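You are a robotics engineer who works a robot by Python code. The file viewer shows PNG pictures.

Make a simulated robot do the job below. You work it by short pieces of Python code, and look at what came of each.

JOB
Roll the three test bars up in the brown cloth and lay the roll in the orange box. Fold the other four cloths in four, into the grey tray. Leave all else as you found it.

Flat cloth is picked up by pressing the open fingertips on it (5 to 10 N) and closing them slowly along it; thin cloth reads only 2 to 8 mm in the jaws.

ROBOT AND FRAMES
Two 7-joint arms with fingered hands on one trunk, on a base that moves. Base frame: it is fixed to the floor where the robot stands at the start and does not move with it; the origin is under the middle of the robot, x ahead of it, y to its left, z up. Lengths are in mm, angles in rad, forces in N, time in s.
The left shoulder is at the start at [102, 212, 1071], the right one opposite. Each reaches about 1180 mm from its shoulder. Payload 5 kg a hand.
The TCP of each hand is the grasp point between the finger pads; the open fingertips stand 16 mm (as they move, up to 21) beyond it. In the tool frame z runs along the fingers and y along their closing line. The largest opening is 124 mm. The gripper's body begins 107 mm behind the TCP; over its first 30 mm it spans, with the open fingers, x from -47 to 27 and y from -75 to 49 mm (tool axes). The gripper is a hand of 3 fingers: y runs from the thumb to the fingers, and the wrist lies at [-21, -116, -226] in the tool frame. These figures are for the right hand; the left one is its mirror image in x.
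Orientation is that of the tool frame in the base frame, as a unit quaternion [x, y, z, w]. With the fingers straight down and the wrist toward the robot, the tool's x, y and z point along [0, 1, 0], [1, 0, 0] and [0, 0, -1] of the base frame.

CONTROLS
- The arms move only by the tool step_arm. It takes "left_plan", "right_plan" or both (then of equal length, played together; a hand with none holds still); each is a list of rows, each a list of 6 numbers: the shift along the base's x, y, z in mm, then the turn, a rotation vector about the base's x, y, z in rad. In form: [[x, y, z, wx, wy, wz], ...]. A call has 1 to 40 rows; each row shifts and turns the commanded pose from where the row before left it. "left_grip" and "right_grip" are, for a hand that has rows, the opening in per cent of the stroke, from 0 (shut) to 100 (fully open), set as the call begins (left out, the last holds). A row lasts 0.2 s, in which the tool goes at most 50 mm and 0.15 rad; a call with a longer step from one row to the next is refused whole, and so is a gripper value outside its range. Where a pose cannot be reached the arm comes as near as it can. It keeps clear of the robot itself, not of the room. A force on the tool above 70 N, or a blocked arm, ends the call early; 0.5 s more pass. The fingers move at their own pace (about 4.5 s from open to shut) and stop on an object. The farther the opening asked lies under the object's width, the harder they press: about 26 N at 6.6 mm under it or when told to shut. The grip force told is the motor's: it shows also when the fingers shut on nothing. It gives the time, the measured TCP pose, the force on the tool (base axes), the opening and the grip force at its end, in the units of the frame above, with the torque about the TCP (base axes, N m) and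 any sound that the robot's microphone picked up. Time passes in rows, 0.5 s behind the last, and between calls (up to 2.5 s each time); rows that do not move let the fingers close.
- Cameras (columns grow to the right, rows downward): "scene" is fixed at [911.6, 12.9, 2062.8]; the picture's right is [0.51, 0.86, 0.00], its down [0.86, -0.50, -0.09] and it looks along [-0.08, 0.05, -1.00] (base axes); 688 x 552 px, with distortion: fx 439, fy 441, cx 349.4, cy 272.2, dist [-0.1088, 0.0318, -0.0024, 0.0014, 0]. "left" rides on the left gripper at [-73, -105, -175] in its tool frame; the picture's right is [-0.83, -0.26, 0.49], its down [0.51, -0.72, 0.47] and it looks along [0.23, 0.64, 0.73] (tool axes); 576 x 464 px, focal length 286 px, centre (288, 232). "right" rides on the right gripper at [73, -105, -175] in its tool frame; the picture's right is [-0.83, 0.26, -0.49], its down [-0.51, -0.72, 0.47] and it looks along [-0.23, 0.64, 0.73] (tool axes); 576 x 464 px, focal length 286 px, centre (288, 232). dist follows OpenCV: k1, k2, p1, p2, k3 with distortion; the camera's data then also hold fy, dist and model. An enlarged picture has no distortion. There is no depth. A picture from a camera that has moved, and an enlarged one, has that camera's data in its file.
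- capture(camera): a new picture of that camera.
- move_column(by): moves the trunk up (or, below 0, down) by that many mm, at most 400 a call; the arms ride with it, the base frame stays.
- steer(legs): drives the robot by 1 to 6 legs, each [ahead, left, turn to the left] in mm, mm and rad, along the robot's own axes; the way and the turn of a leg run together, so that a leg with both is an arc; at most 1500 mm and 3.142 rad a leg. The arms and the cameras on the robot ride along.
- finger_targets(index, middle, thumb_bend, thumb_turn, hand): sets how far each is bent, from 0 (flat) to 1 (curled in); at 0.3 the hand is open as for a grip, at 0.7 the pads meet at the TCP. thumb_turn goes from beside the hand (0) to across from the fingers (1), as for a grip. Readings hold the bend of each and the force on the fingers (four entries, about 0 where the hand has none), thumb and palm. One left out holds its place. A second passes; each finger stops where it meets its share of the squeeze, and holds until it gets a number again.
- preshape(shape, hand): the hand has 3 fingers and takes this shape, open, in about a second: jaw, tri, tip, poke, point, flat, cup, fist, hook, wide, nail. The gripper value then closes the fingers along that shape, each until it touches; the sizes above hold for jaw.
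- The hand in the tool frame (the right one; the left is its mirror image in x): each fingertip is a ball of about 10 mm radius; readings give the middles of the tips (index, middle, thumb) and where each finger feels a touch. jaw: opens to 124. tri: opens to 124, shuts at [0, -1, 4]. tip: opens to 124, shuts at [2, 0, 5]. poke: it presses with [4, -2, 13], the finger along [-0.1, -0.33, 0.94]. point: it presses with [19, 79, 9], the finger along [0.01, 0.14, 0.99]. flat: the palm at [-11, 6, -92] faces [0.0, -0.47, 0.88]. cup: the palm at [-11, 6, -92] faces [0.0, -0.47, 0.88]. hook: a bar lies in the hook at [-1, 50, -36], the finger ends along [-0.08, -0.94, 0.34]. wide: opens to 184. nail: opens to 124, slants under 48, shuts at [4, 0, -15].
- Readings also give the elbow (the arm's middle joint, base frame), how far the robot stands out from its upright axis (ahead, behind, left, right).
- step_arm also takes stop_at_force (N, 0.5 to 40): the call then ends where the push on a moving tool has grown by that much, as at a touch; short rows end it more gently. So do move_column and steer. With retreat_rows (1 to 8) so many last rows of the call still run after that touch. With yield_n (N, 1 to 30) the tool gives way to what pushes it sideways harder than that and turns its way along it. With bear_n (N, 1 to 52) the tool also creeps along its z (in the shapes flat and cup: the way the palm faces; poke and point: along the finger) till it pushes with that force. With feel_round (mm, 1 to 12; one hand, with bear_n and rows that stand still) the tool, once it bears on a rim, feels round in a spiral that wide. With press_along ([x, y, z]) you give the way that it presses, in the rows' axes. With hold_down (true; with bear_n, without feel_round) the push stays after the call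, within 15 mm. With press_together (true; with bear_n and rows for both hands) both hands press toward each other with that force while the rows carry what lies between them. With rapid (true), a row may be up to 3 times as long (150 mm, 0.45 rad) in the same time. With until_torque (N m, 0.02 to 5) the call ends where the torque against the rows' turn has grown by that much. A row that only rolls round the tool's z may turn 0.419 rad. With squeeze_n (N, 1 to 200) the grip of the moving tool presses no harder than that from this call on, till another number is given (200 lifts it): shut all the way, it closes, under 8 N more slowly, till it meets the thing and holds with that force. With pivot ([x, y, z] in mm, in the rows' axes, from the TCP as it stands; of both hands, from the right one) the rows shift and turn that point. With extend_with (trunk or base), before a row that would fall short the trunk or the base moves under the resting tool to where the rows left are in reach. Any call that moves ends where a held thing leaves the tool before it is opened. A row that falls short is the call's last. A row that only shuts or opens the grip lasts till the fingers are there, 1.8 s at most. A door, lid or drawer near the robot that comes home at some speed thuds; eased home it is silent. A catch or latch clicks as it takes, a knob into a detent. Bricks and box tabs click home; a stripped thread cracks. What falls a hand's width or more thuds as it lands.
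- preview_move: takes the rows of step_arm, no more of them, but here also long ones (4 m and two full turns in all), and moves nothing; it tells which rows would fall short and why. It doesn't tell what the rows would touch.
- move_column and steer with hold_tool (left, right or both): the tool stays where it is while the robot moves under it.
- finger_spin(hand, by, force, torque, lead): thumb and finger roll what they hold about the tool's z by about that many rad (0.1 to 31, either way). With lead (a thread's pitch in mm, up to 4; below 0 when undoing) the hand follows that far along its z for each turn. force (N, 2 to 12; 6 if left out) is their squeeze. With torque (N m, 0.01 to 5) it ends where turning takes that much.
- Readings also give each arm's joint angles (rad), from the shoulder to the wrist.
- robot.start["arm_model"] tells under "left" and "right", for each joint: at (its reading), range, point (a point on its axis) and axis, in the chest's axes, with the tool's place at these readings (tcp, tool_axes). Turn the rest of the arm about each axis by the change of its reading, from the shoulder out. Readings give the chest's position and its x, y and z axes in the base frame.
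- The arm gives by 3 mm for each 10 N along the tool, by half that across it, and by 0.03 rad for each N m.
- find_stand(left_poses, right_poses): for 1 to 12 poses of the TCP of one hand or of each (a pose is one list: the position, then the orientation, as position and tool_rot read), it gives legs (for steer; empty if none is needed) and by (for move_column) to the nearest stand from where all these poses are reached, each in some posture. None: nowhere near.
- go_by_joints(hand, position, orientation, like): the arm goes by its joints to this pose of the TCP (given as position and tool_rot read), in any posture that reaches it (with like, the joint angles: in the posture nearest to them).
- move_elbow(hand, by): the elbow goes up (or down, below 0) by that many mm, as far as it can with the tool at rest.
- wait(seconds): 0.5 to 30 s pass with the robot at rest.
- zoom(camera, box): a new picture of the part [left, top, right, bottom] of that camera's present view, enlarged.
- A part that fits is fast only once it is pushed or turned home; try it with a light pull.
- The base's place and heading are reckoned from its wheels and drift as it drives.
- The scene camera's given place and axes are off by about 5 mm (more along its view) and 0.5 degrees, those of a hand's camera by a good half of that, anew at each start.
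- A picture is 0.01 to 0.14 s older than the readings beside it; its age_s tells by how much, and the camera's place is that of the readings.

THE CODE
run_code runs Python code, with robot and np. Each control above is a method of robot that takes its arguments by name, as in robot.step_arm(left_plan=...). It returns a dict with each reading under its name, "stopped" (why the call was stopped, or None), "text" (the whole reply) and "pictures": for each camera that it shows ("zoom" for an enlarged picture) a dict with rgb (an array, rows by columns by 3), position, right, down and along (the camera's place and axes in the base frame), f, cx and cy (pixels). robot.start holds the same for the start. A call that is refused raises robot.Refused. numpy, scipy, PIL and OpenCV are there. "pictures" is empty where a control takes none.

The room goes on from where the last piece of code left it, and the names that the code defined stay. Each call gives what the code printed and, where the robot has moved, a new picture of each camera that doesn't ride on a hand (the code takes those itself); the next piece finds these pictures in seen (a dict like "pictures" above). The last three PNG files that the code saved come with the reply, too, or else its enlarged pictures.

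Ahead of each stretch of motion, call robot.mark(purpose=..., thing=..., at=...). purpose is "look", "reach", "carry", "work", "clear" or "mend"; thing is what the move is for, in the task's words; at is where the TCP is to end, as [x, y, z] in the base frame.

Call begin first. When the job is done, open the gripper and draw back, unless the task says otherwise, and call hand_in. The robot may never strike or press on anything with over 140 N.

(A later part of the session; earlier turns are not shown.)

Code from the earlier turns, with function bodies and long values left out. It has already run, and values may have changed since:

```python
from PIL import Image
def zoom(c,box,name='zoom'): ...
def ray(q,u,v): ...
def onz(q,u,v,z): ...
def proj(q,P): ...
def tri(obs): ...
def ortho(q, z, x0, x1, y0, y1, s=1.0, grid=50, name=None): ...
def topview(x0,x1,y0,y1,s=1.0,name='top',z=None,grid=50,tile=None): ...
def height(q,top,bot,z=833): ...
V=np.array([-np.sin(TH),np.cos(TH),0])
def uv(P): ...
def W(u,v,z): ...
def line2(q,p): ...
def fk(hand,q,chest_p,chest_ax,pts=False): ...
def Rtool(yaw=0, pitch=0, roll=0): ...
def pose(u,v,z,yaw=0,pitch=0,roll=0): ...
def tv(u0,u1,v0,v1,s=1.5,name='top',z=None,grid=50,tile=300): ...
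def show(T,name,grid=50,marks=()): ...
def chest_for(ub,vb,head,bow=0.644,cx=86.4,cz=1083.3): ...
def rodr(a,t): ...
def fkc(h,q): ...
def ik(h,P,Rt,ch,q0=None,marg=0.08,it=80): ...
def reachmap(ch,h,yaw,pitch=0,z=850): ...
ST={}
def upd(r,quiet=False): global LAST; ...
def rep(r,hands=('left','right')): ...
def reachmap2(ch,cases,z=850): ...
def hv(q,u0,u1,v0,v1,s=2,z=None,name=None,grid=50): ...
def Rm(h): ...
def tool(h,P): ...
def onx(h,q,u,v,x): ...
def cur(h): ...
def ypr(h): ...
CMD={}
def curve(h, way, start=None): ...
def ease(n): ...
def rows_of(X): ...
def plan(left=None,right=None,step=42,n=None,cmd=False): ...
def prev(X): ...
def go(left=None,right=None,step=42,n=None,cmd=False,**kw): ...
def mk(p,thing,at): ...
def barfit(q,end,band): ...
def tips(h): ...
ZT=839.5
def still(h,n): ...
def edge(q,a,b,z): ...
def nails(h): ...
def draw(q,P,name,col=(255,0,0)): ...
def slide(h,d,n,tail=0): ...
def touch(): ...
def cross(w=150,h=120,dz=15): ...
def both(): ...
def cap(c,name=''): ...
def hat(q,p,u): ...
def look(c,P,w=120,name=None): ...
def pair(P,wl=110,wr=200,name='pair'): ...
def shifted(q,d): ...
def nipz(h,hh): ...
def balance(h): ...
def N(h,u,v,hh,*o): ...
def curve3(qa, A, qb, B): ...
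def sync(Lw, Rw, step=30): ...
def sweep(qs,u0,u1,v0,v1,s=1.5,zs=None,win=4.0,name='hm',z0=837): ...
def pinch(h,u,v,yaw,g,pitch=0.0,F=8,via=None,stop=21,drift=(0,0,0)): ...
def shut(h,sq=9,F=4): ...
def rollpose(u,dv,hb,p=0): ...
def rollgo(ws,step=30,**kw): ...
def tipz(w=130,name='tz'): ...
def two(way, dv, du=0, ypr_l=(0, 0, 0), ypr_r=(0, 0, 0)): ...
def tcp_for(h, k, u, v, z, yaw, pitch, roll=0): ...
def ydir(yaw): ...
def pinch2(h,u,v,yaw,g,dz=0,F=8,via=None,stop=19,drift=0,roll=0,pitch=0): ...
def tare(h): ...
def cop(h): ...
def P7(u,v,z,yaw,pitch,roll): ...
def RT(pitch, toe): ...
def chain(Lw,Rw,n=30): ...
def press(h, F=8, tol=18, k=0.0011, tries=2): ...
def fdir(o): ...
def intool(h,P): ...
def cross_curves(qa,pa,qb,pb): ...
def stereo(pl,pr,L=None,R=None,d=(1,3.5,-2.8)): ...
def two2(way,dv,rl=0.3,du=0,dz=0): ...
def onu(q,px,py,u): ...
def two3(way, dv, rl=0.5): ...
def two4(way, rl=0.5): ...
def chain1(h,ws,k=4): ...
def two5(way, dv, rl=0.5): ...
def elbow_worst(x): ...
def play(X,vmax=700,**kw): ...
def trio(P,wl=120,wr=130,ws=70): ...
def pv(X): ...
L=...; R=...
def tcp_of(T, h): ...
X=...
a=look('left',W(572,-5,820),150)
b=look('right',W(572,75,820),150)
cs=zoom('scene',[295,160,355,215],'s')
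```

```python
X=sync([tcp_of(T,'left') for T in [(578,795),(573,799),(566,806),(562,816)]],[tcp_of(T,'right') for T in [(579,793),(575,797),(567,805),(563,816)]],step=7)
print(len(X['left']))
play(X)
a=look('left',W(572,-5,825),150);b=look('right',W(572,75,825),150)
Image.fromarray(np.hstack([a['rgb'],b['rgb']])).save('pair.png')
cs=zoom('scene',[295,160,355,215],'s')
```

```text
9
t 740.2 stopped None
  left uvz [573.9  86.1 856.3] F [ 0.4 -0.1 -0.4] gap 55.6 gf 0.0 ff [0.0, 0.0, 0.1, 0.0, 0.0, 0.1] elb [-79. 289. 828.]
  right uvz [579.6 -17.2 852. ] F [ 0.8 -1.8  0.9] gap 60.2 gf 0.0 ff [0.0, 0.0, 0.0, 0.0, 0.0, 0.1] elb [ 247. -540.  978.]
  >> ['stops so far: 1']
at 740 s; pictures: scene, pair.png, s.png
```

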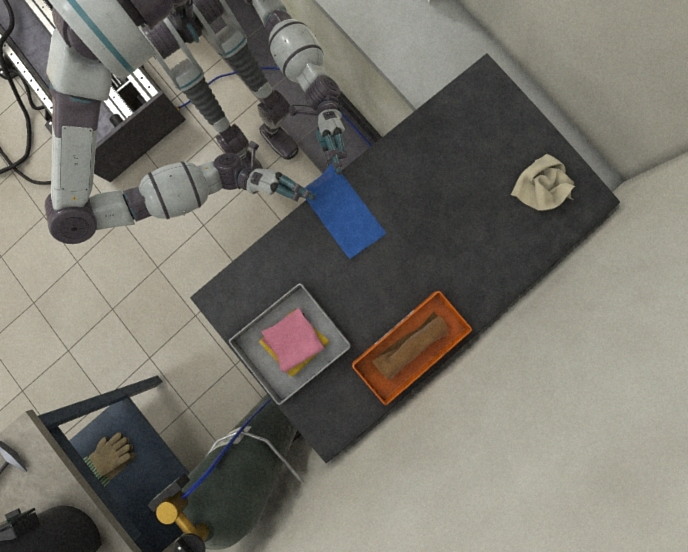

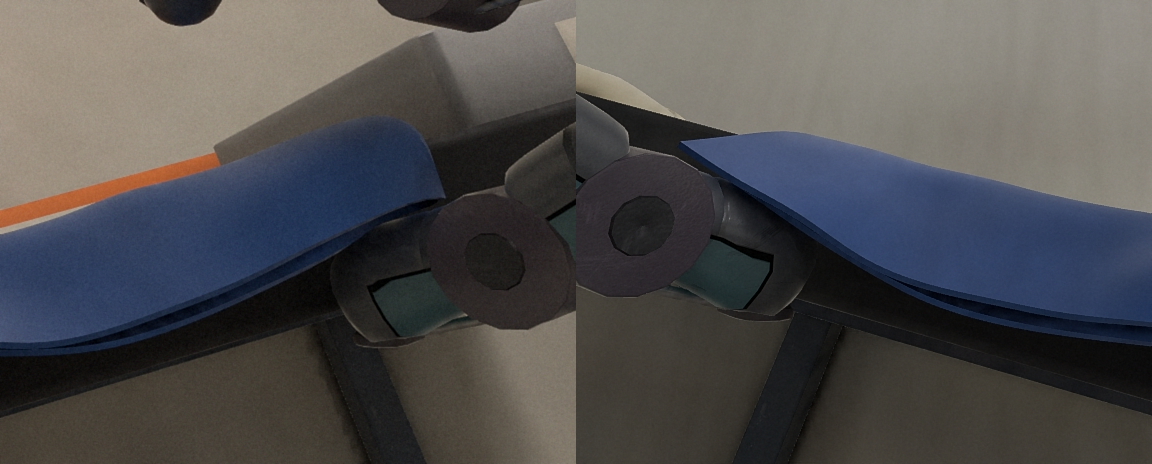

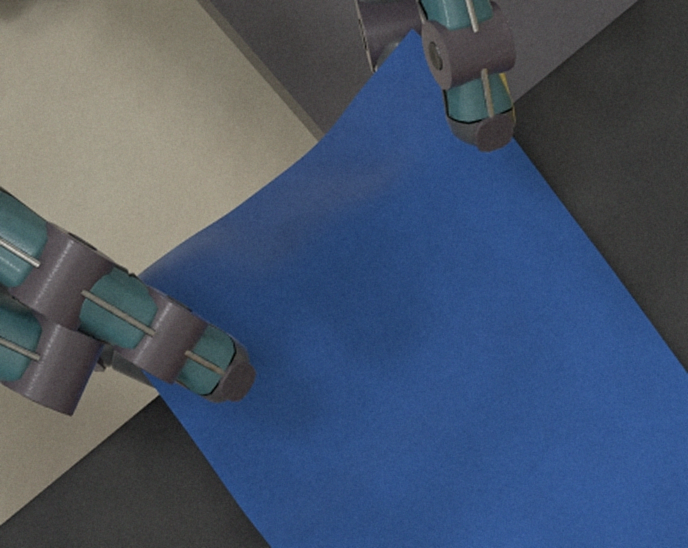

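```python
def path(h,d1,d2,n1,n2,tail):
    s=np.r_[cur(h)[0],CMD[h][3:]];out=[s]
    for k in range(1,n1+1): out.append(s+np.r_[d1,0,0,0]*k/n1)
    for k in range(1,n2+1): out.append(s+np.r_[d1,0,0,0]+np.r_[np.array(d2)-d1,0,0,0]*k/n2)
    return np.array(out+[out[-1]]*tail)
X={'left':path('left',[-5,0,-5],[-10,-1,-11],4,6,3),'right':path('right',[-13,0,-4],[-20,0,-10],4,6,3)}
play(X,lg=0,rg=0,squeeze_n=11)
print(ST['left_fingertips'],ST['right_fingertips'])
a=look('left',W(565,-5,838),150);b=look('right',W(565,75,838),150)
Image.fromarray(np.hstack([a['rgb'],b['rgb']])).save('pair.png')
cs=zoom('scene',[295,160,355,215],'s')
```

```text
t 743.3 stopped None
  left uvz [564.1  85.2 845.8] F [ 0.2 -0.3 -0.2] gap 0.0 gf 11.1 ff [0.0, 0.0, 0.0, 0.0, 0.0, 0.0] elb [-90. 281. 832.]
  right uvz [559.7 -17.  842.8] F [ 1.  -2.   1.2] gap 0.0 gf 10.8 ff [0.0, 0.0, 0.1, 0.0, 0.0, 0.0] elb [ 238. -540.  974.]
  >> ['stops so far: 1']
[[-4.4, 4.4, 5.1], [12.6, -5.6, -66.9], [-0.8, -14.9, 4.1]] [[4.7, 4.9, 5.5], [-13.0, -3.3, -61.2], [0.0, -13.7, 5.7]]
at 745 s; pictures: scene, pair.png, s.png
```

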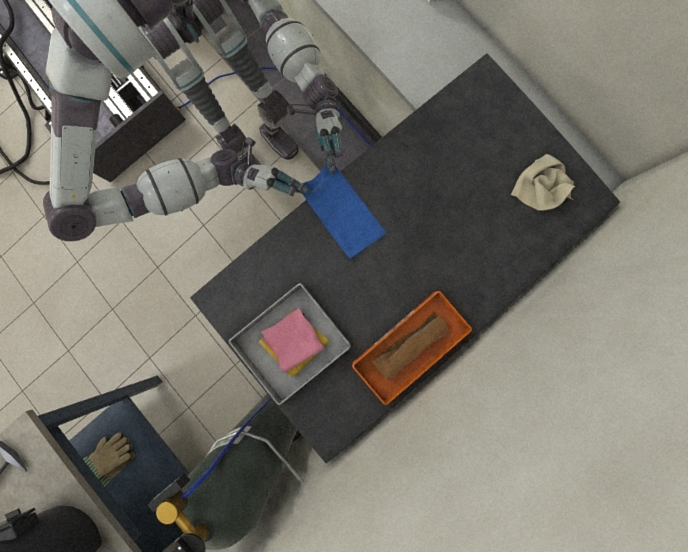

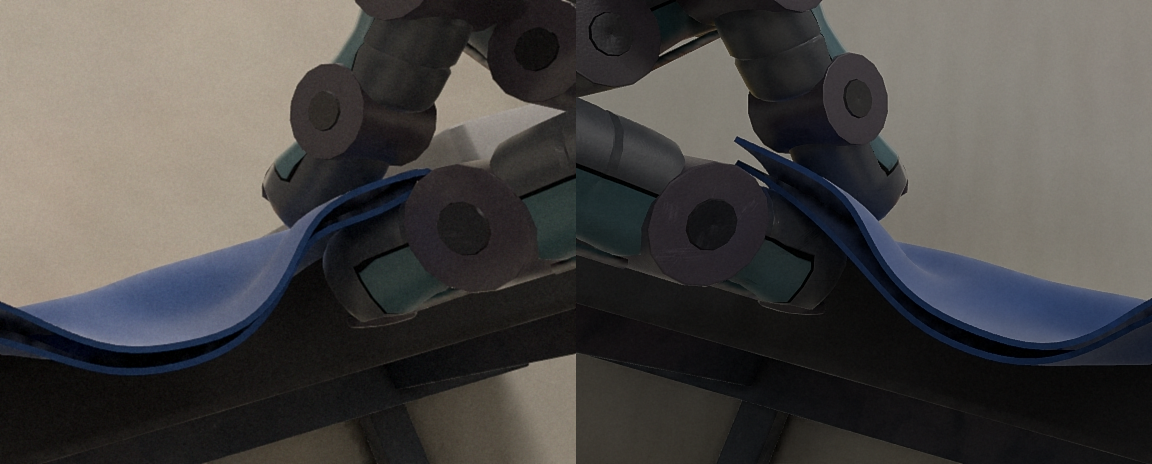

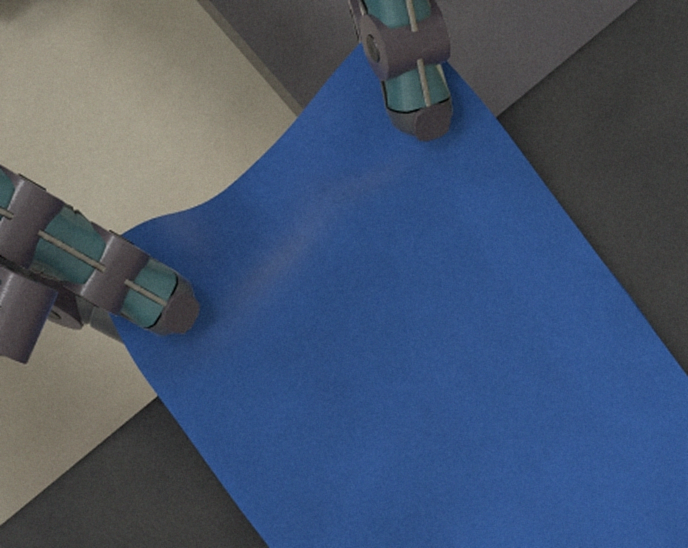

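```python
T=tv(720,1010,-470,-160,s=2,name='top',z=ZT+30)
L,R=two2([(595,34,45,1.08),(680,30,135,.78),(760,10,245,.5),(790,-100,318,.35),(796,-260,324,.25),(796,-310,312,.22)],104,rl=0.5)
X=sync(L,R,step=40);print(len(X['left']),pv(X),elbow_worst(X['left']).round())
```

```text
20 every row is in reach
left fingertips at the last pose, as now bent (base frame): [[835.0, -122.0, 1151.0], [806.0, -75.0, 1206.0], [816.0, -121.0, 1145.0]]
right fingertips at the last pose, as now bent (base frame): [[851.0, -212.0, 1147.0], [839.0, -267.0, 1202.0], [834.0, -219.0, 1141.0]] [609. 613. 621. 627. 631. 631. 630. 626. 619. 608. 587. 561. 530. 496. 460. 424. 387. 349. 320. 309.]
at 747 s; pictures: scene, top.png
```

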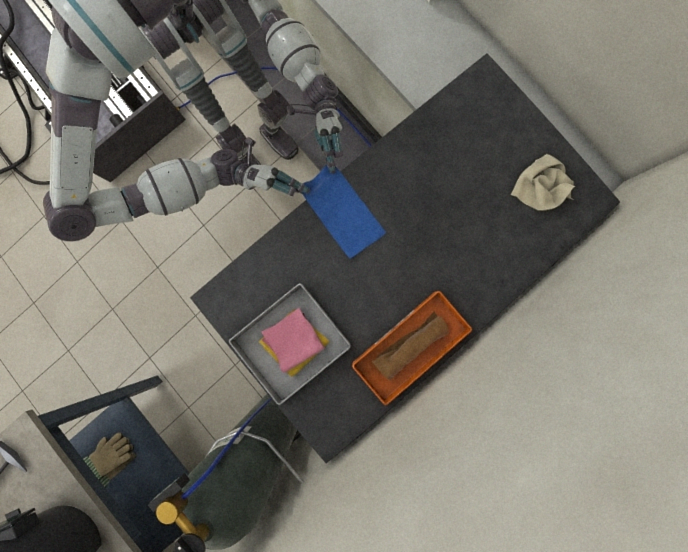

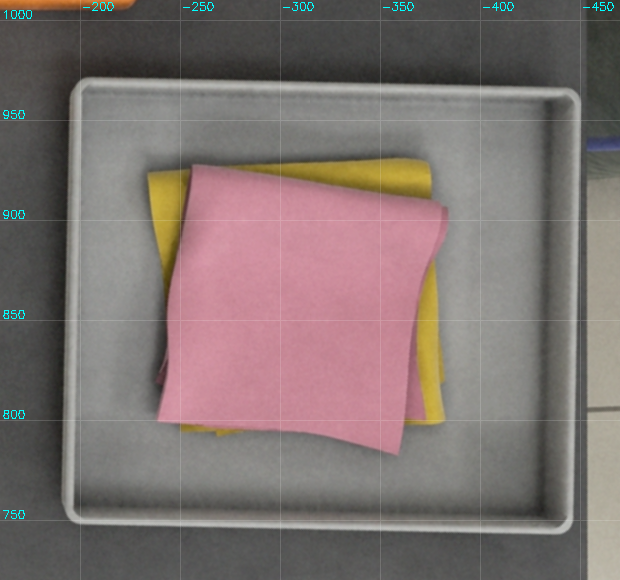

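```python
mk('carry','blue cloth',(796,-255,1140))
L,R=two2([(595,34,45,1.08),(680,30,135,.78),(760,10,245,.5),(788,-95,318,.35),(796,-250,322,.25),(796,-307,302,.22)],104,rl=0.5)
X=sync(L,R,step=36);print(len(X['left']))
play(X,hold=2)
print(ST['left_joint angles'])
Lf,Rf=both()
```

```text
22
t 751.6 stopped None
  left uvz [ 795.9 -255.  1142.2] F [ 0.3 -0.5 -0.1] gap 0.0 gf 4.9 ff [0.0, 0.0, 0.1, 0.0, 0.0, 0.1] elb [ 547.  229. 1053.]
  right uvz [ 796.  -358.7 1138.6] F [ 0.4 -1.3  0.7] gap 0.0 gf 4.9 ff [0.0, 0.0, 0.0, 0.0, 0.1, 0.0] elb [ 229. -644. 1257.]
  >> ['stops so far: 1']
[1.508, 0.026, -0.935, 1.752, 0.356, -1.482, 1.302]
at 752 s; pictures: scene, both.png
```

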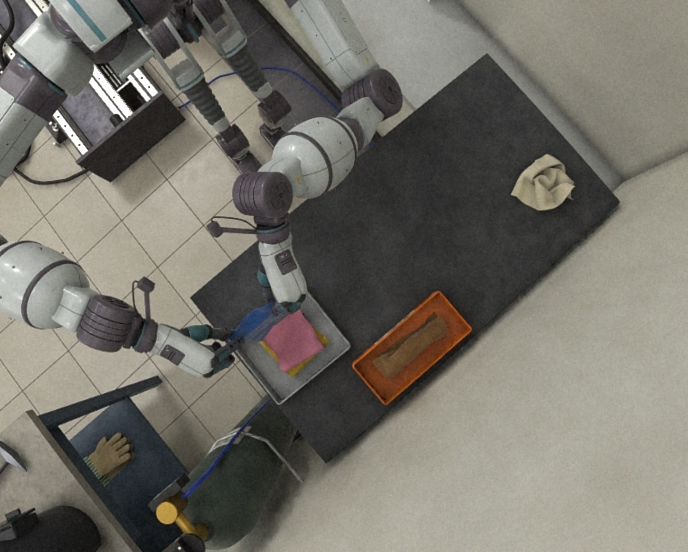

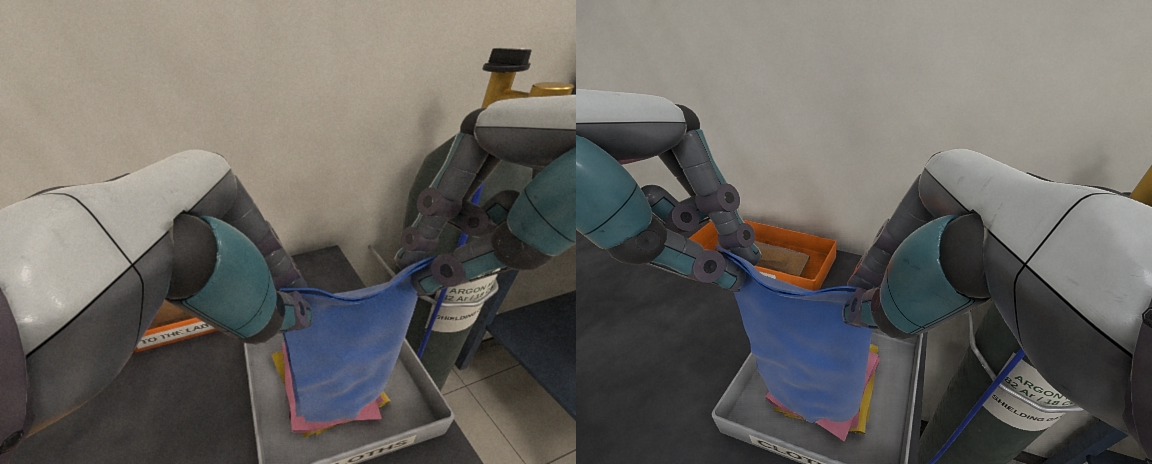

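```python
a,b=pair(W(800,-307,880),wl=130,wr=130)
```

```text
at 753 s; pictures: pair.png
```

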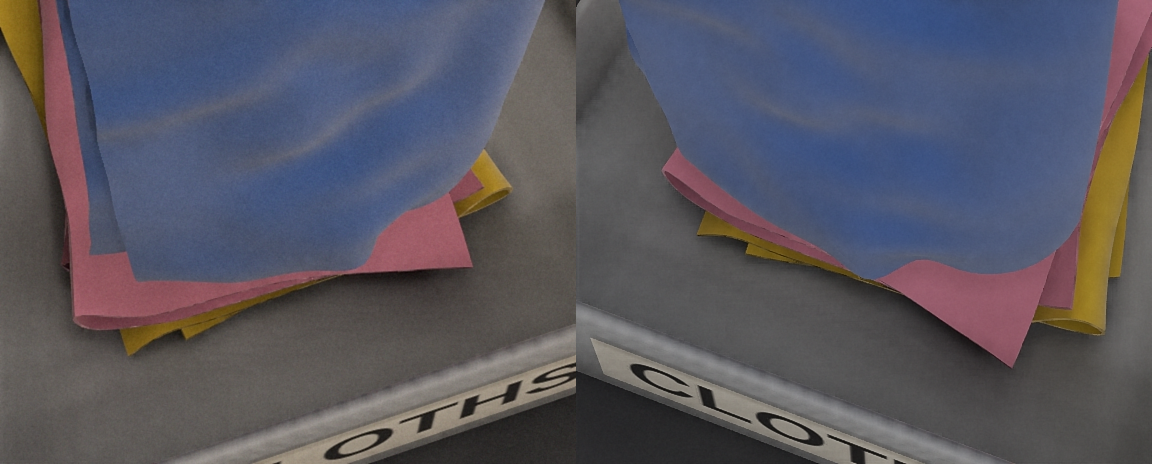

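```python
print('pink NR',stereo((472,266),(436,366),a,b),'pink NL',stereo((75,318),(88,172),a,b))
print('blue NL',stereo((134,279),(100,146),a,b),'bump',stereo((350,270),(297,280),a,b),'R',stereo((480,160),(500,235),a,b),'hollow',stereo((398,215),(345,260),a,b))
for z in (890,896,902): print(z,uv(onz(a,134,279,z)).round(),uv(onz(a,91,255,z)).round(),uv(onz(b,506,226,z)).round(),uv(onz(b,430,274,z)).round())
```

```text
pink NR (array([ 787.8, -357.1,  858.6]), [1.6, 1.6]) pink NL (array([ 805.1, -236.8,  866.6]), [1.1, 1.1])
blue NL (array([ 792.4, -253.6,  918.7]), [2.2, 2.2]) bump (array([ 786.6, -314.7,  891. ]), [1.6, 1.6]) R (array([ 809.2, -366.2,  888.8]), [6.9, 6.9]) hollow (array([ 788. , -328.6,  912.4]), [1.1, 1.1])
890 [ 800. -259.  890.] [ 810. -249.  890.] [ 819. -368.  890.] [ 801. -350.  890.]
896 [ 798. -258.  896.] [ 808. -248.  896.] [ 816. -368.  896.] [ 798. -351.  896.]
902 [ 796. -258.  902.] [ 805. -248.  902.] [ 814. -368.  902.] [ 796. -351.  902.]
at 753 s; pictures: none, as the robot has not moved
```

```python
mk('work','blue cloth, second fold',(949,-255,995))
L,R=two5([(793,-307,289,.2,0),(802,-307,278,.18,0),(829,-307,263,.16,0),(864,-307,238,.13,0),(904,-307,206,.1,0),(939,-307,176,.08,0),(949,-307,158,.08,0)],104)
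X=sync(L,R,step=20);print(len(X['left']))
play(X)
Lf,Rf=both()
T=tv(720,1010,-470,-160,s=2,name='top',z=ZT+36)
```

```text
14
t 755.6 stopped None
  left uvz [ 949.3 -255.2  997.4] F [ 0.3 -0.7  0.5] gap 0.0 gf 4.8 ff [0.0, 0.1, 0.0, 0.0, 0.0, 0.0] elb [ 552.  207. 1064.]
  right uvz [ 949.4 -359.4  995.2] F [ 0.6 -1.1  1.2] gap 0.0 gf 5.0 ff [0.0, 0.0, 0.0, 0.1, 0.1, 0.1] elb [ 385. -570. 1200.]
  >> ['stops so far: 1']
at 757 s; pictures: scene, both.png, top.png
```

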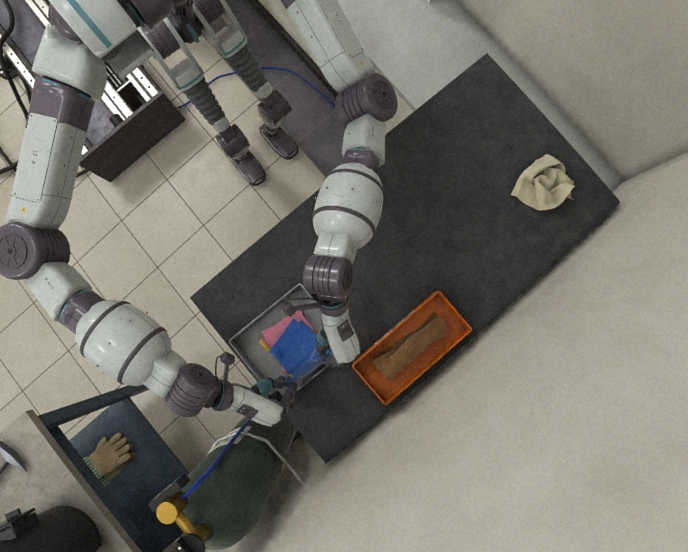

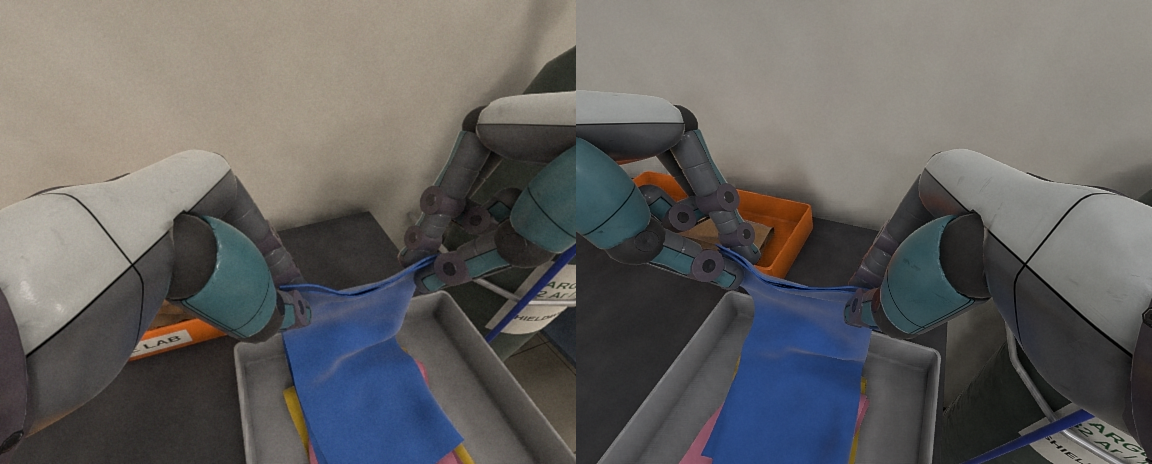

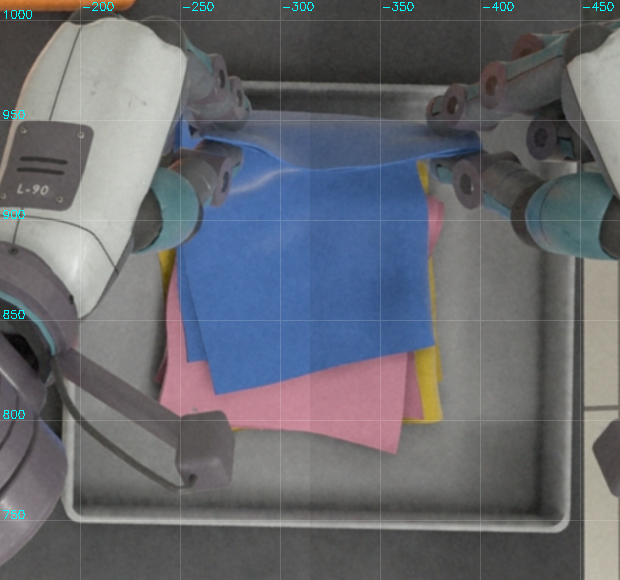

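```python
mk('mend','blue cloth, second fold',(782,-255,1125))
L,R=two5([(915,-307,194,.1,0),(868,-307,236,.13,-0.02),(826,-306,268,.16,-0.05),(798,-305,286,.2,-0.09),(780,-304,284,.2,-0.12)],104)
X=sync(L,R,step=24);print(len(X['left']))
play(X,hold=3)
a,b=pair(W(800,-307,880),wl=130,wr=130)
T=tv(720,1010,-470,-160,s=2,name='top',z=ZT+36)
```

```text
12
t 759.8 stopped None
  left uvz [ 785.7 -251.7 1122.9] F [ 0.8 -0.2 -0.2] gap 0.0 gf 4.9 ff [0.1, 0.0, 0.0, 0.1, 0.0, 0.0] elb [ 552.  260. 1060.]
  right uvz [ 773.3 -355.  1120.1] F [ 0.6 -1.2  0.8] gap 0.0 gf 4.9 ff [0.0, 0.0, 0.0, 0.0, 0.0, 0.0] elb [ 208. -649. 1256.]
  >> ['stops so far: 1']
at 761 s; pictures: scene, pair.png, top.png
```

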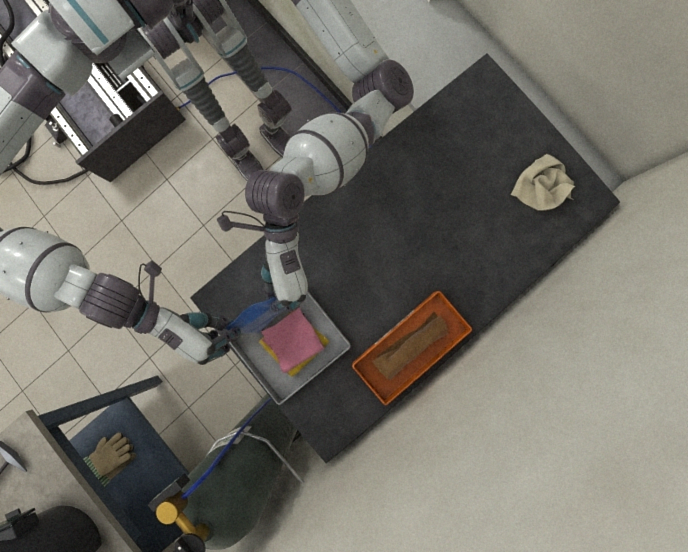

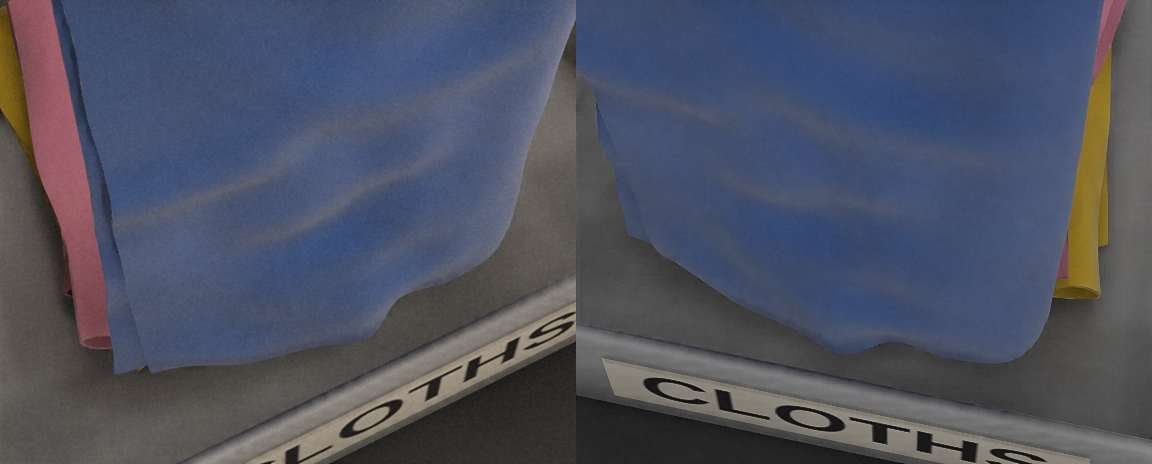

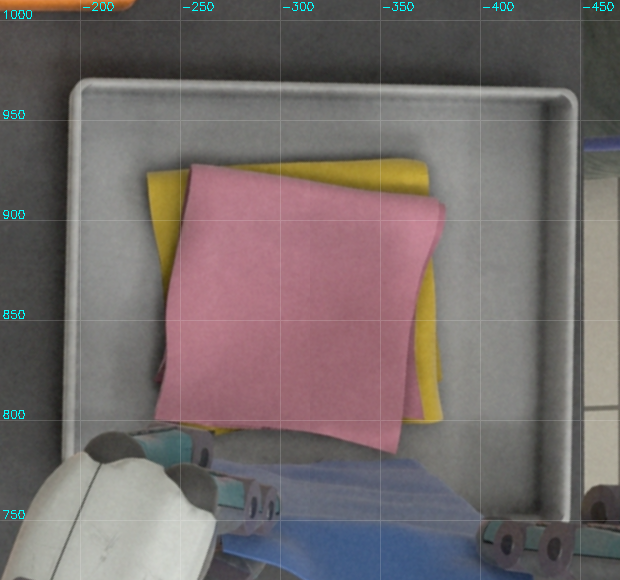

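```python
print('upper NL',stereo((148,373),(78,247),a,b),'lower NL',stereo((114,375),(52,234),a,b),'bump',stereo((368,340),(272,355),a,b),'hollow',stereo((405,295),(318,342),a,b))
for z in (872,880): print(z,uv(onz(b,440,362,z)).round(),uv(onz(b,466,325,z)).round(),uv(onz(a,490,258,z)).round())
```

```text
upper NL (array([ 782.6, -248.4,  887.2]), [1.4, 1.4]) lower NL (array([ 785.6, -239.5,  886.5]), [0.9, 0.9]) bump (array([ 768.2, -310.1,  877.8]), [1.0, 1.0]) hollow (array([ 770.4, -323.1,  888.4]), [0.5, 0.5])
872 [ 777. -358.  872.] [ 788. -364.  872.] [ 773. -361.  872.]
880 [ 774. -358.  880.] [ 785. -364.  880.] [ 771. -358.  880.]
at 761 s; pictures: none, as the robot has not moved
```

```python
mk('work','blue cloth, second fold',(936,-255,992))
L,R=two5([(791,-306,276,.19,-0.12),(803,-307,266,.18,-0.12),(830,-308,245,.16,-0.1),(868,-308,214,.13,-0.06),(912,-308,177,.1,-0.03),(936,-308,153,.08,-0.02)],104)
X=sync(L,R,step=20);print(len(X['left']))
play(X)
Lf,Rf=both()
T=tv(720,1010,-470,-160,s=2,name='top',z=ZT+36)
```

```text
14
t 764.6 stopped None
  left uvz [ 937.2 -256.5  991.8] F [ 0.6 -0.6  0.2] gap 0.0 gf 4.3 ff [0.0, 0.0, 0.0, 0.0, 0.0, 0.0] elb [ 548.  212. 1053.]
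  right uvz [ 935.3 -360.4  990. ] F [ 0.5 -1.3  0.8] gap 0.0 gf 5.0 ff [0.1, 0.1, 0.0, 0.0, 0.1, 0.0] elb [ 371. -580. 1203.]
  >> ['stops so far: 1']
at 765 s; pictures: scene, both.png, top.png
```

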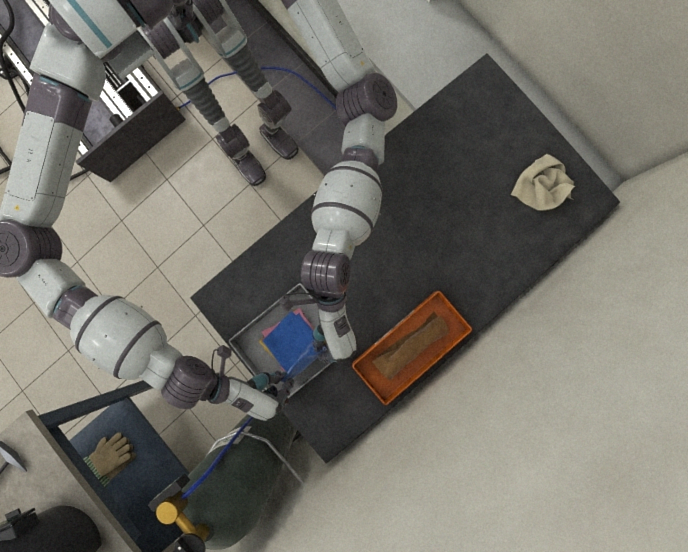

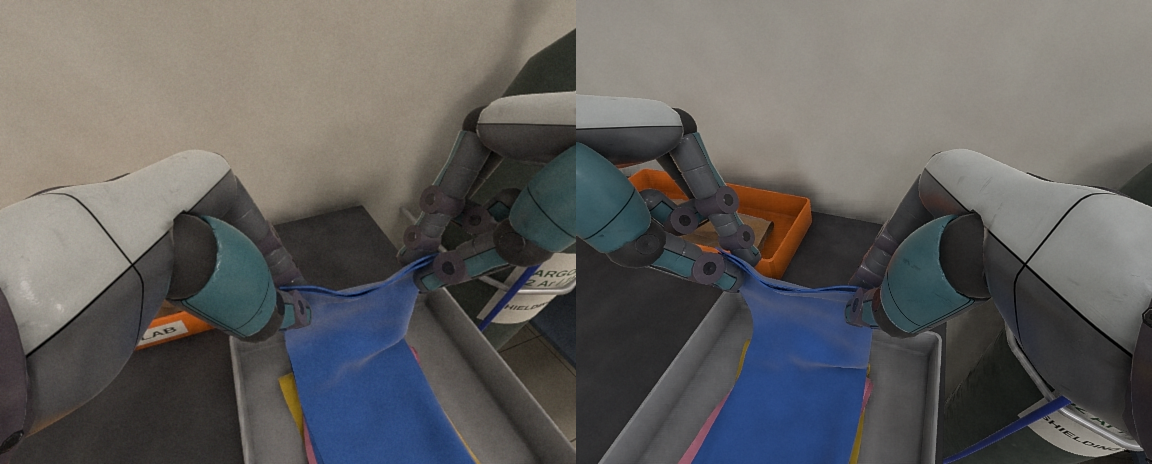

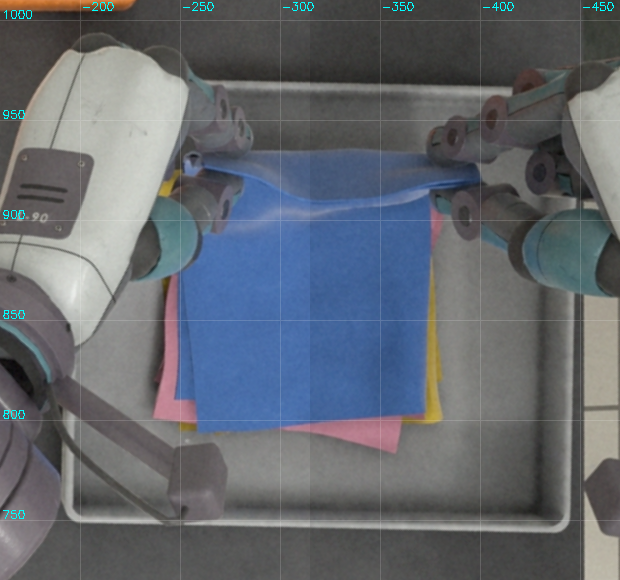

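```python
mk('work','blue cloth, second fold',(843,-258,908))
L,R=two5([(918,-309,152,.12,-0.01),(888,-310,140,.22,0),(862,-310,110,.35,0),(850,-310,85,.42,0),(844,-310,69,.45,0)],104)
X=sync(L,R,step=20);print(len(X['left']))
play(X)
Lf,Rf=both()
T=tv(720,1010,-470,-160,s=2,name='top',z=ZT+45)
```

```text
10
t 767.0 stopped None
  left uvz [ 843.9 -257.7  907.9] F [ 0.5 -0.8  0.3] gap 0.0 gf 4.6 ff [0.0, 0.0, 0.0, 0.0, 0.0, 0.0] elb [476. 264. 945.]
  right uvz [ 844.2 -362.   905.7] F [ 0.6 -1.4  1.1] gap 0.0 gf 4.9 ff [0.1, 0.1, 0.0, 0.0, 0.0, 0.1] elb [ 268. -626. 1183.]
  >> ['stops so far: 1']
at 768 s; pictures: scene, both.png, top.png
```

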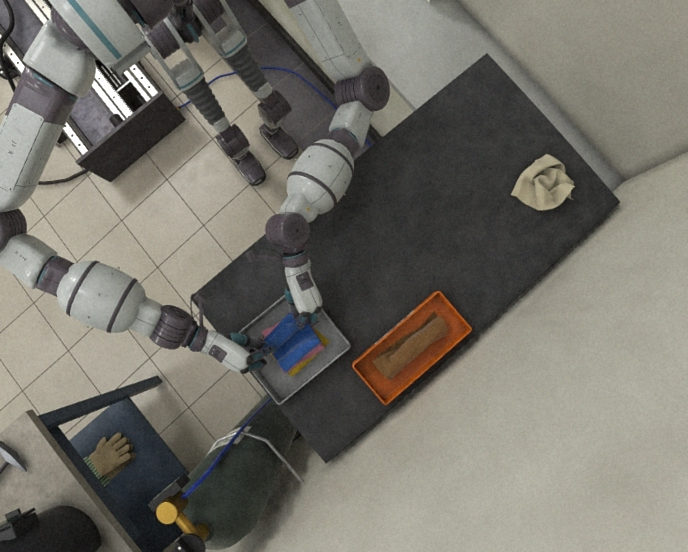

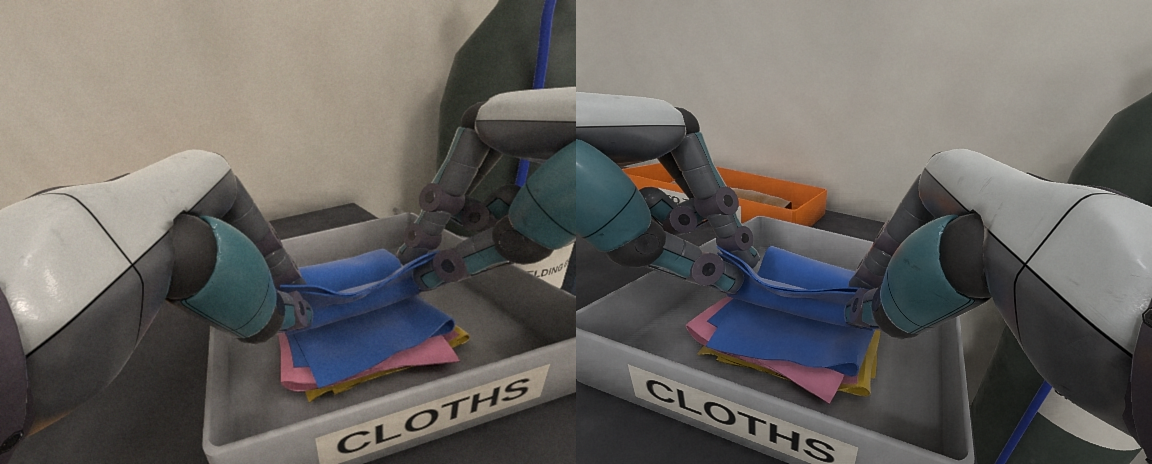

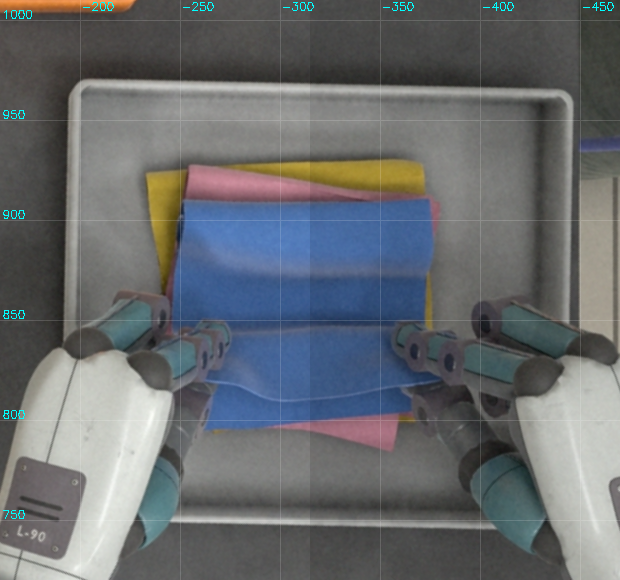

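```python
a=look('left',W(860,-360,890),130);b=look('right',W(860,-260,890),130)
Image.fromarray(np.hstack([a['rgb'],b['rgb']])).save('pair.png')
cs=zoom('scene',[250,305,335,380],'s')
```

```text
at 768 s; pictures: pair.png, s.png
```

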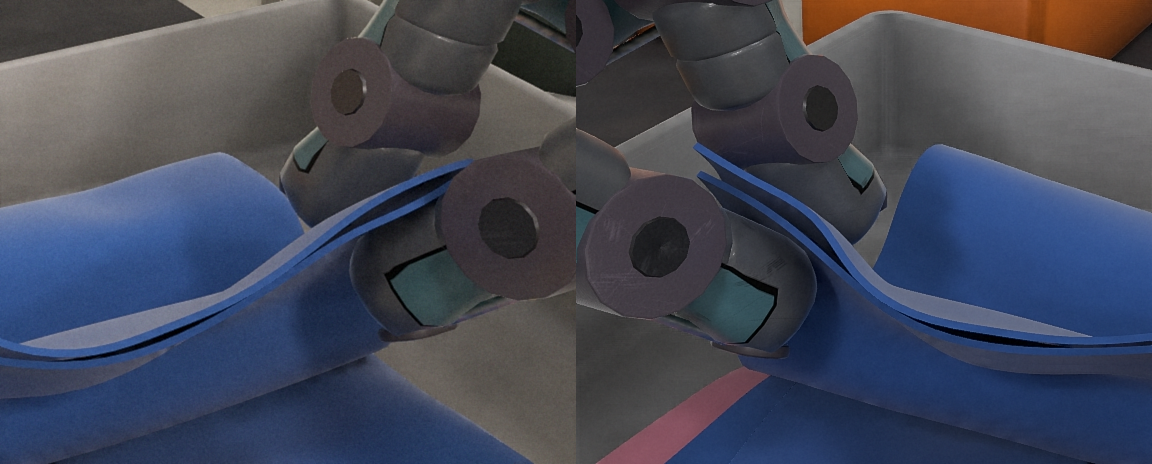

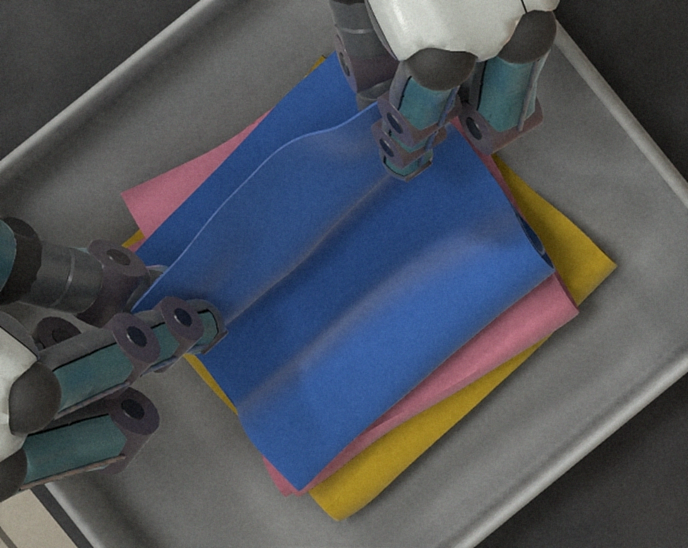

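```python
def onv(q,px,py,v):
    o,d=ray(q,px,py);return uv(o+d*(v-o@V)/(d@V)).round(1)
CS=shifted(cs,(5,2,0))
print('fold R',uv(tri([(a,228,154),(CS,304,490)])[0]).round(1),'fold L',uv(tri([(b,362,146),(CS,553,271)])[0]).round(1))
print('right edge',[onv(a,*p,-371) for p in [(228,154),(262,178),(295,215),(392,343),(372,357),(472,160)]])
print('left edge',[onv(b,*p,-248) for p in [(362,146),(335,180),(300,270),(168,366),(162,350),(120,145),(125,178)]])
print('bottom',stereo((317,389),(712-576,321),Lf,Rf))
```

```text
fold R [ 915.6 -375.3  876.8] fold L [ 913.6 -248.4  882.8]
right edge [array([ 902.5, -371. ,  884.9]), array([ 888.2, -371. ,  885.8]), array([ 875.5, -371. ,  883.3]), array([ 842.8, -371. ,  872.7]), array([ 848.5, -371. ,  865.4]), array([ 825.7, -371. ,  920.9])]
left edge [array([ 909.3, -248. ,  884.5]), array([ 897.5, -248. ,  881.2]), array([ 883.2, -248. ,  865.5]), array([ 838.8, -248. ,  870.3]), array([ 837.4, -248. ,  874.9]), array([ 830.1, -248. ,  921.2]), array([ 830.8, -248. ,  914.7])]
bottom (array([ 799.1, -258.1,  869. ]), [9.0, 9.0])
at 768 s; pictures: none, as the robot has not moved
```

```python
mk('mend','blue cloth, second fold',(950,-258,975))
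L,R=two5([(852,-310,92,.38,0),(878,-310,124,.25,0),(917,-310,143,.14,0),(951,-310,136,.08,0)],104)
play(sync(L,R,step=24),quiet=True)
T=tv(720,1010,-470,-160,s=2,name='top0',z=ZT+36)
mk('work','blue cloth, second fold',(843,-258,904))
L,R=two5([(926,-310,134,.12,0),(890,-310,121,.22,0),(861,-310,93,.36,0),(849,-310,74,.42,0),(843,-310,64,.45,0)],104)
play(sync(L,R,step=20))
a=look('left',W(860,-360,890),130);b=look('right',W(860,-260,890),130)
Image.fromarray(np.hstack([a['rgb'],b['rgb']])).save('pair.png')
T=tv(720,1010,-470,-160,s=2,name='top',z=ZT+42)
```

```text
>> ['stops so far: 1']
t 772.4 stopped None
  left uvz [ 843.8 -257.   902.7] F [ 0.3 -2.   0.2] gap 0.0 gf 4.8 ff [0.0, 0.0, 0.1, 0.1, 0.0, 0.0] elb [476. 266. 945.]
  right uvz [ 842.9 -362.6  901.6] F [0.9 0.1 0.8] gap 0.0 gf 4.8 ff [0.1, 0.1, 0.0, 0.1, 0.1, 0.0] elb [ 269. -626. 1185.]
  >> ['stops so far: 1']
at 772 s; pictures: scene, top0.png, pair.png, top.png
```

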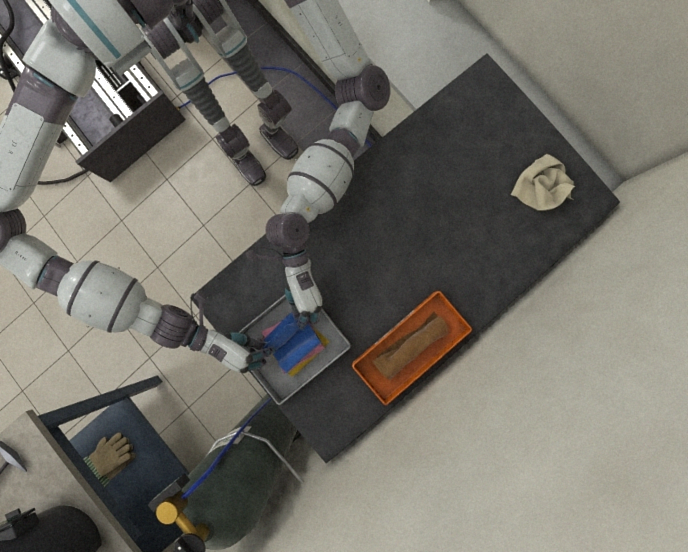

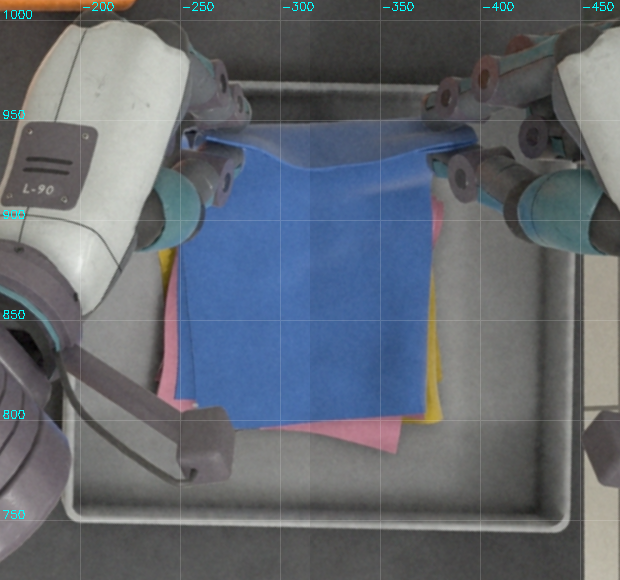

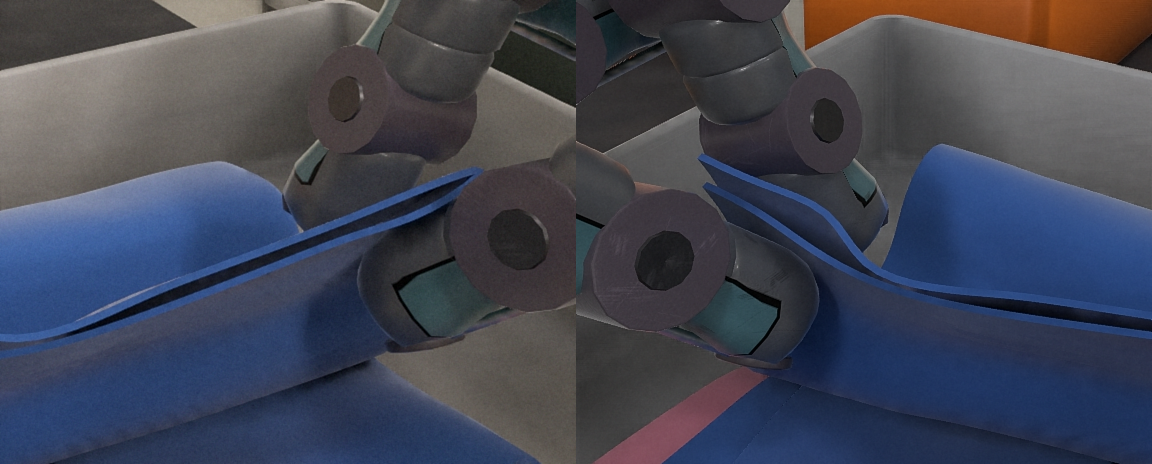

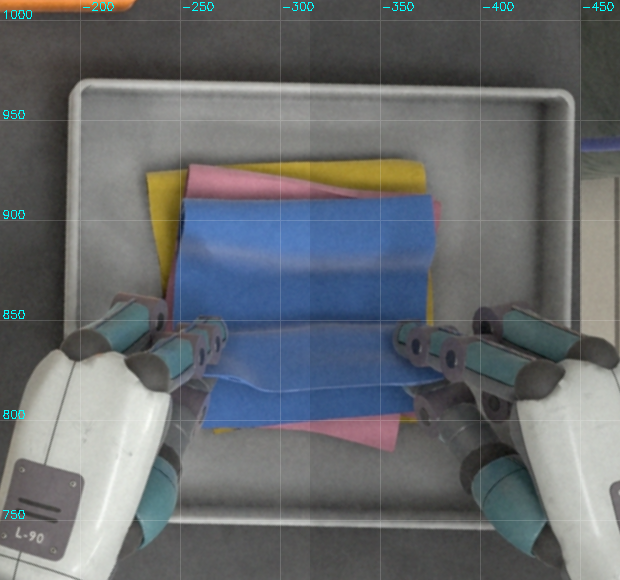

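```python
mk('clear','blue cloth',(800,-235,975))
play({'left':still('left',4),'right':still('right',4)},lg=20,rg=20,quiet=True)
L,R=two4([(824,-310,72,.45,0,116),(810,-310,102,.45,0,140),(800,-310,138,.42,0,160)])
play(sync(L,R,step=16))
Lf,Rf=both()
T=tv(720,1010,-470,-160,s=2,name='top',z=ZT+42)
```

```text
>> ['stops so far: 1']
t 776.0 stopped None
  left uvz [ 800.2 -230.4  976.6] F [ 0.2 -0.7 -0.1] gap 20.2 gf 0.1 ff [0.1, 0.1, 0.0, 0.0, 0.0, 0.1] elb [484. 295. 959.]
  right uvz [ 800.  -389.8  974.1] F [ 0.5 -1.5  0.7] gap 21.3 gf 0.0 ff [0.1, 0.0, 0.1, 0.1, 0.0, 0.0] elb [ 213. -645. 1222.]
  >> ['stops so far: 1']
at 776 s; pictures: scene, both.png, top.png
```

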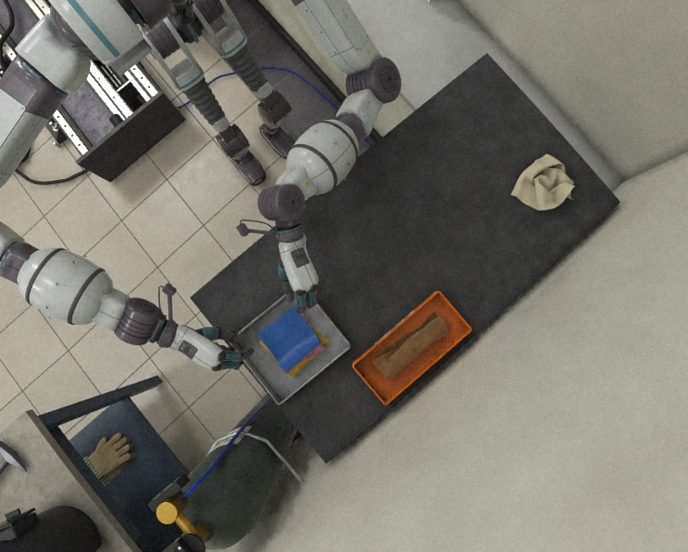

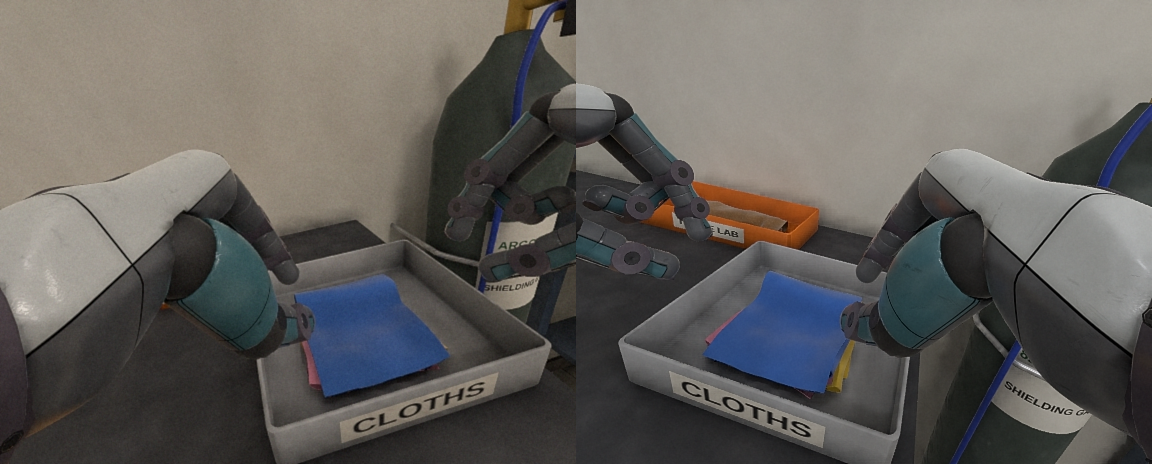

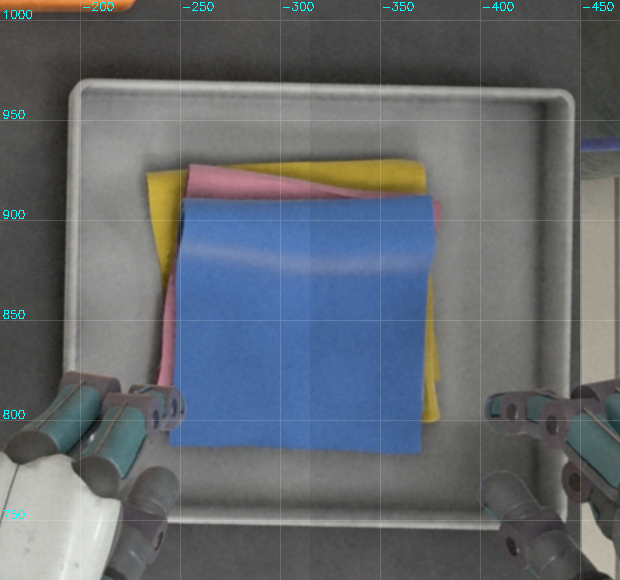

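```python
T=tv(880,1120,390,650,s=3.2,name='top',z=ZT+12,grid=50)
cs=zoom('scene',[500,145,590,218],'s')
```

```text
at 776 s; pictures: top.png, s.png
```

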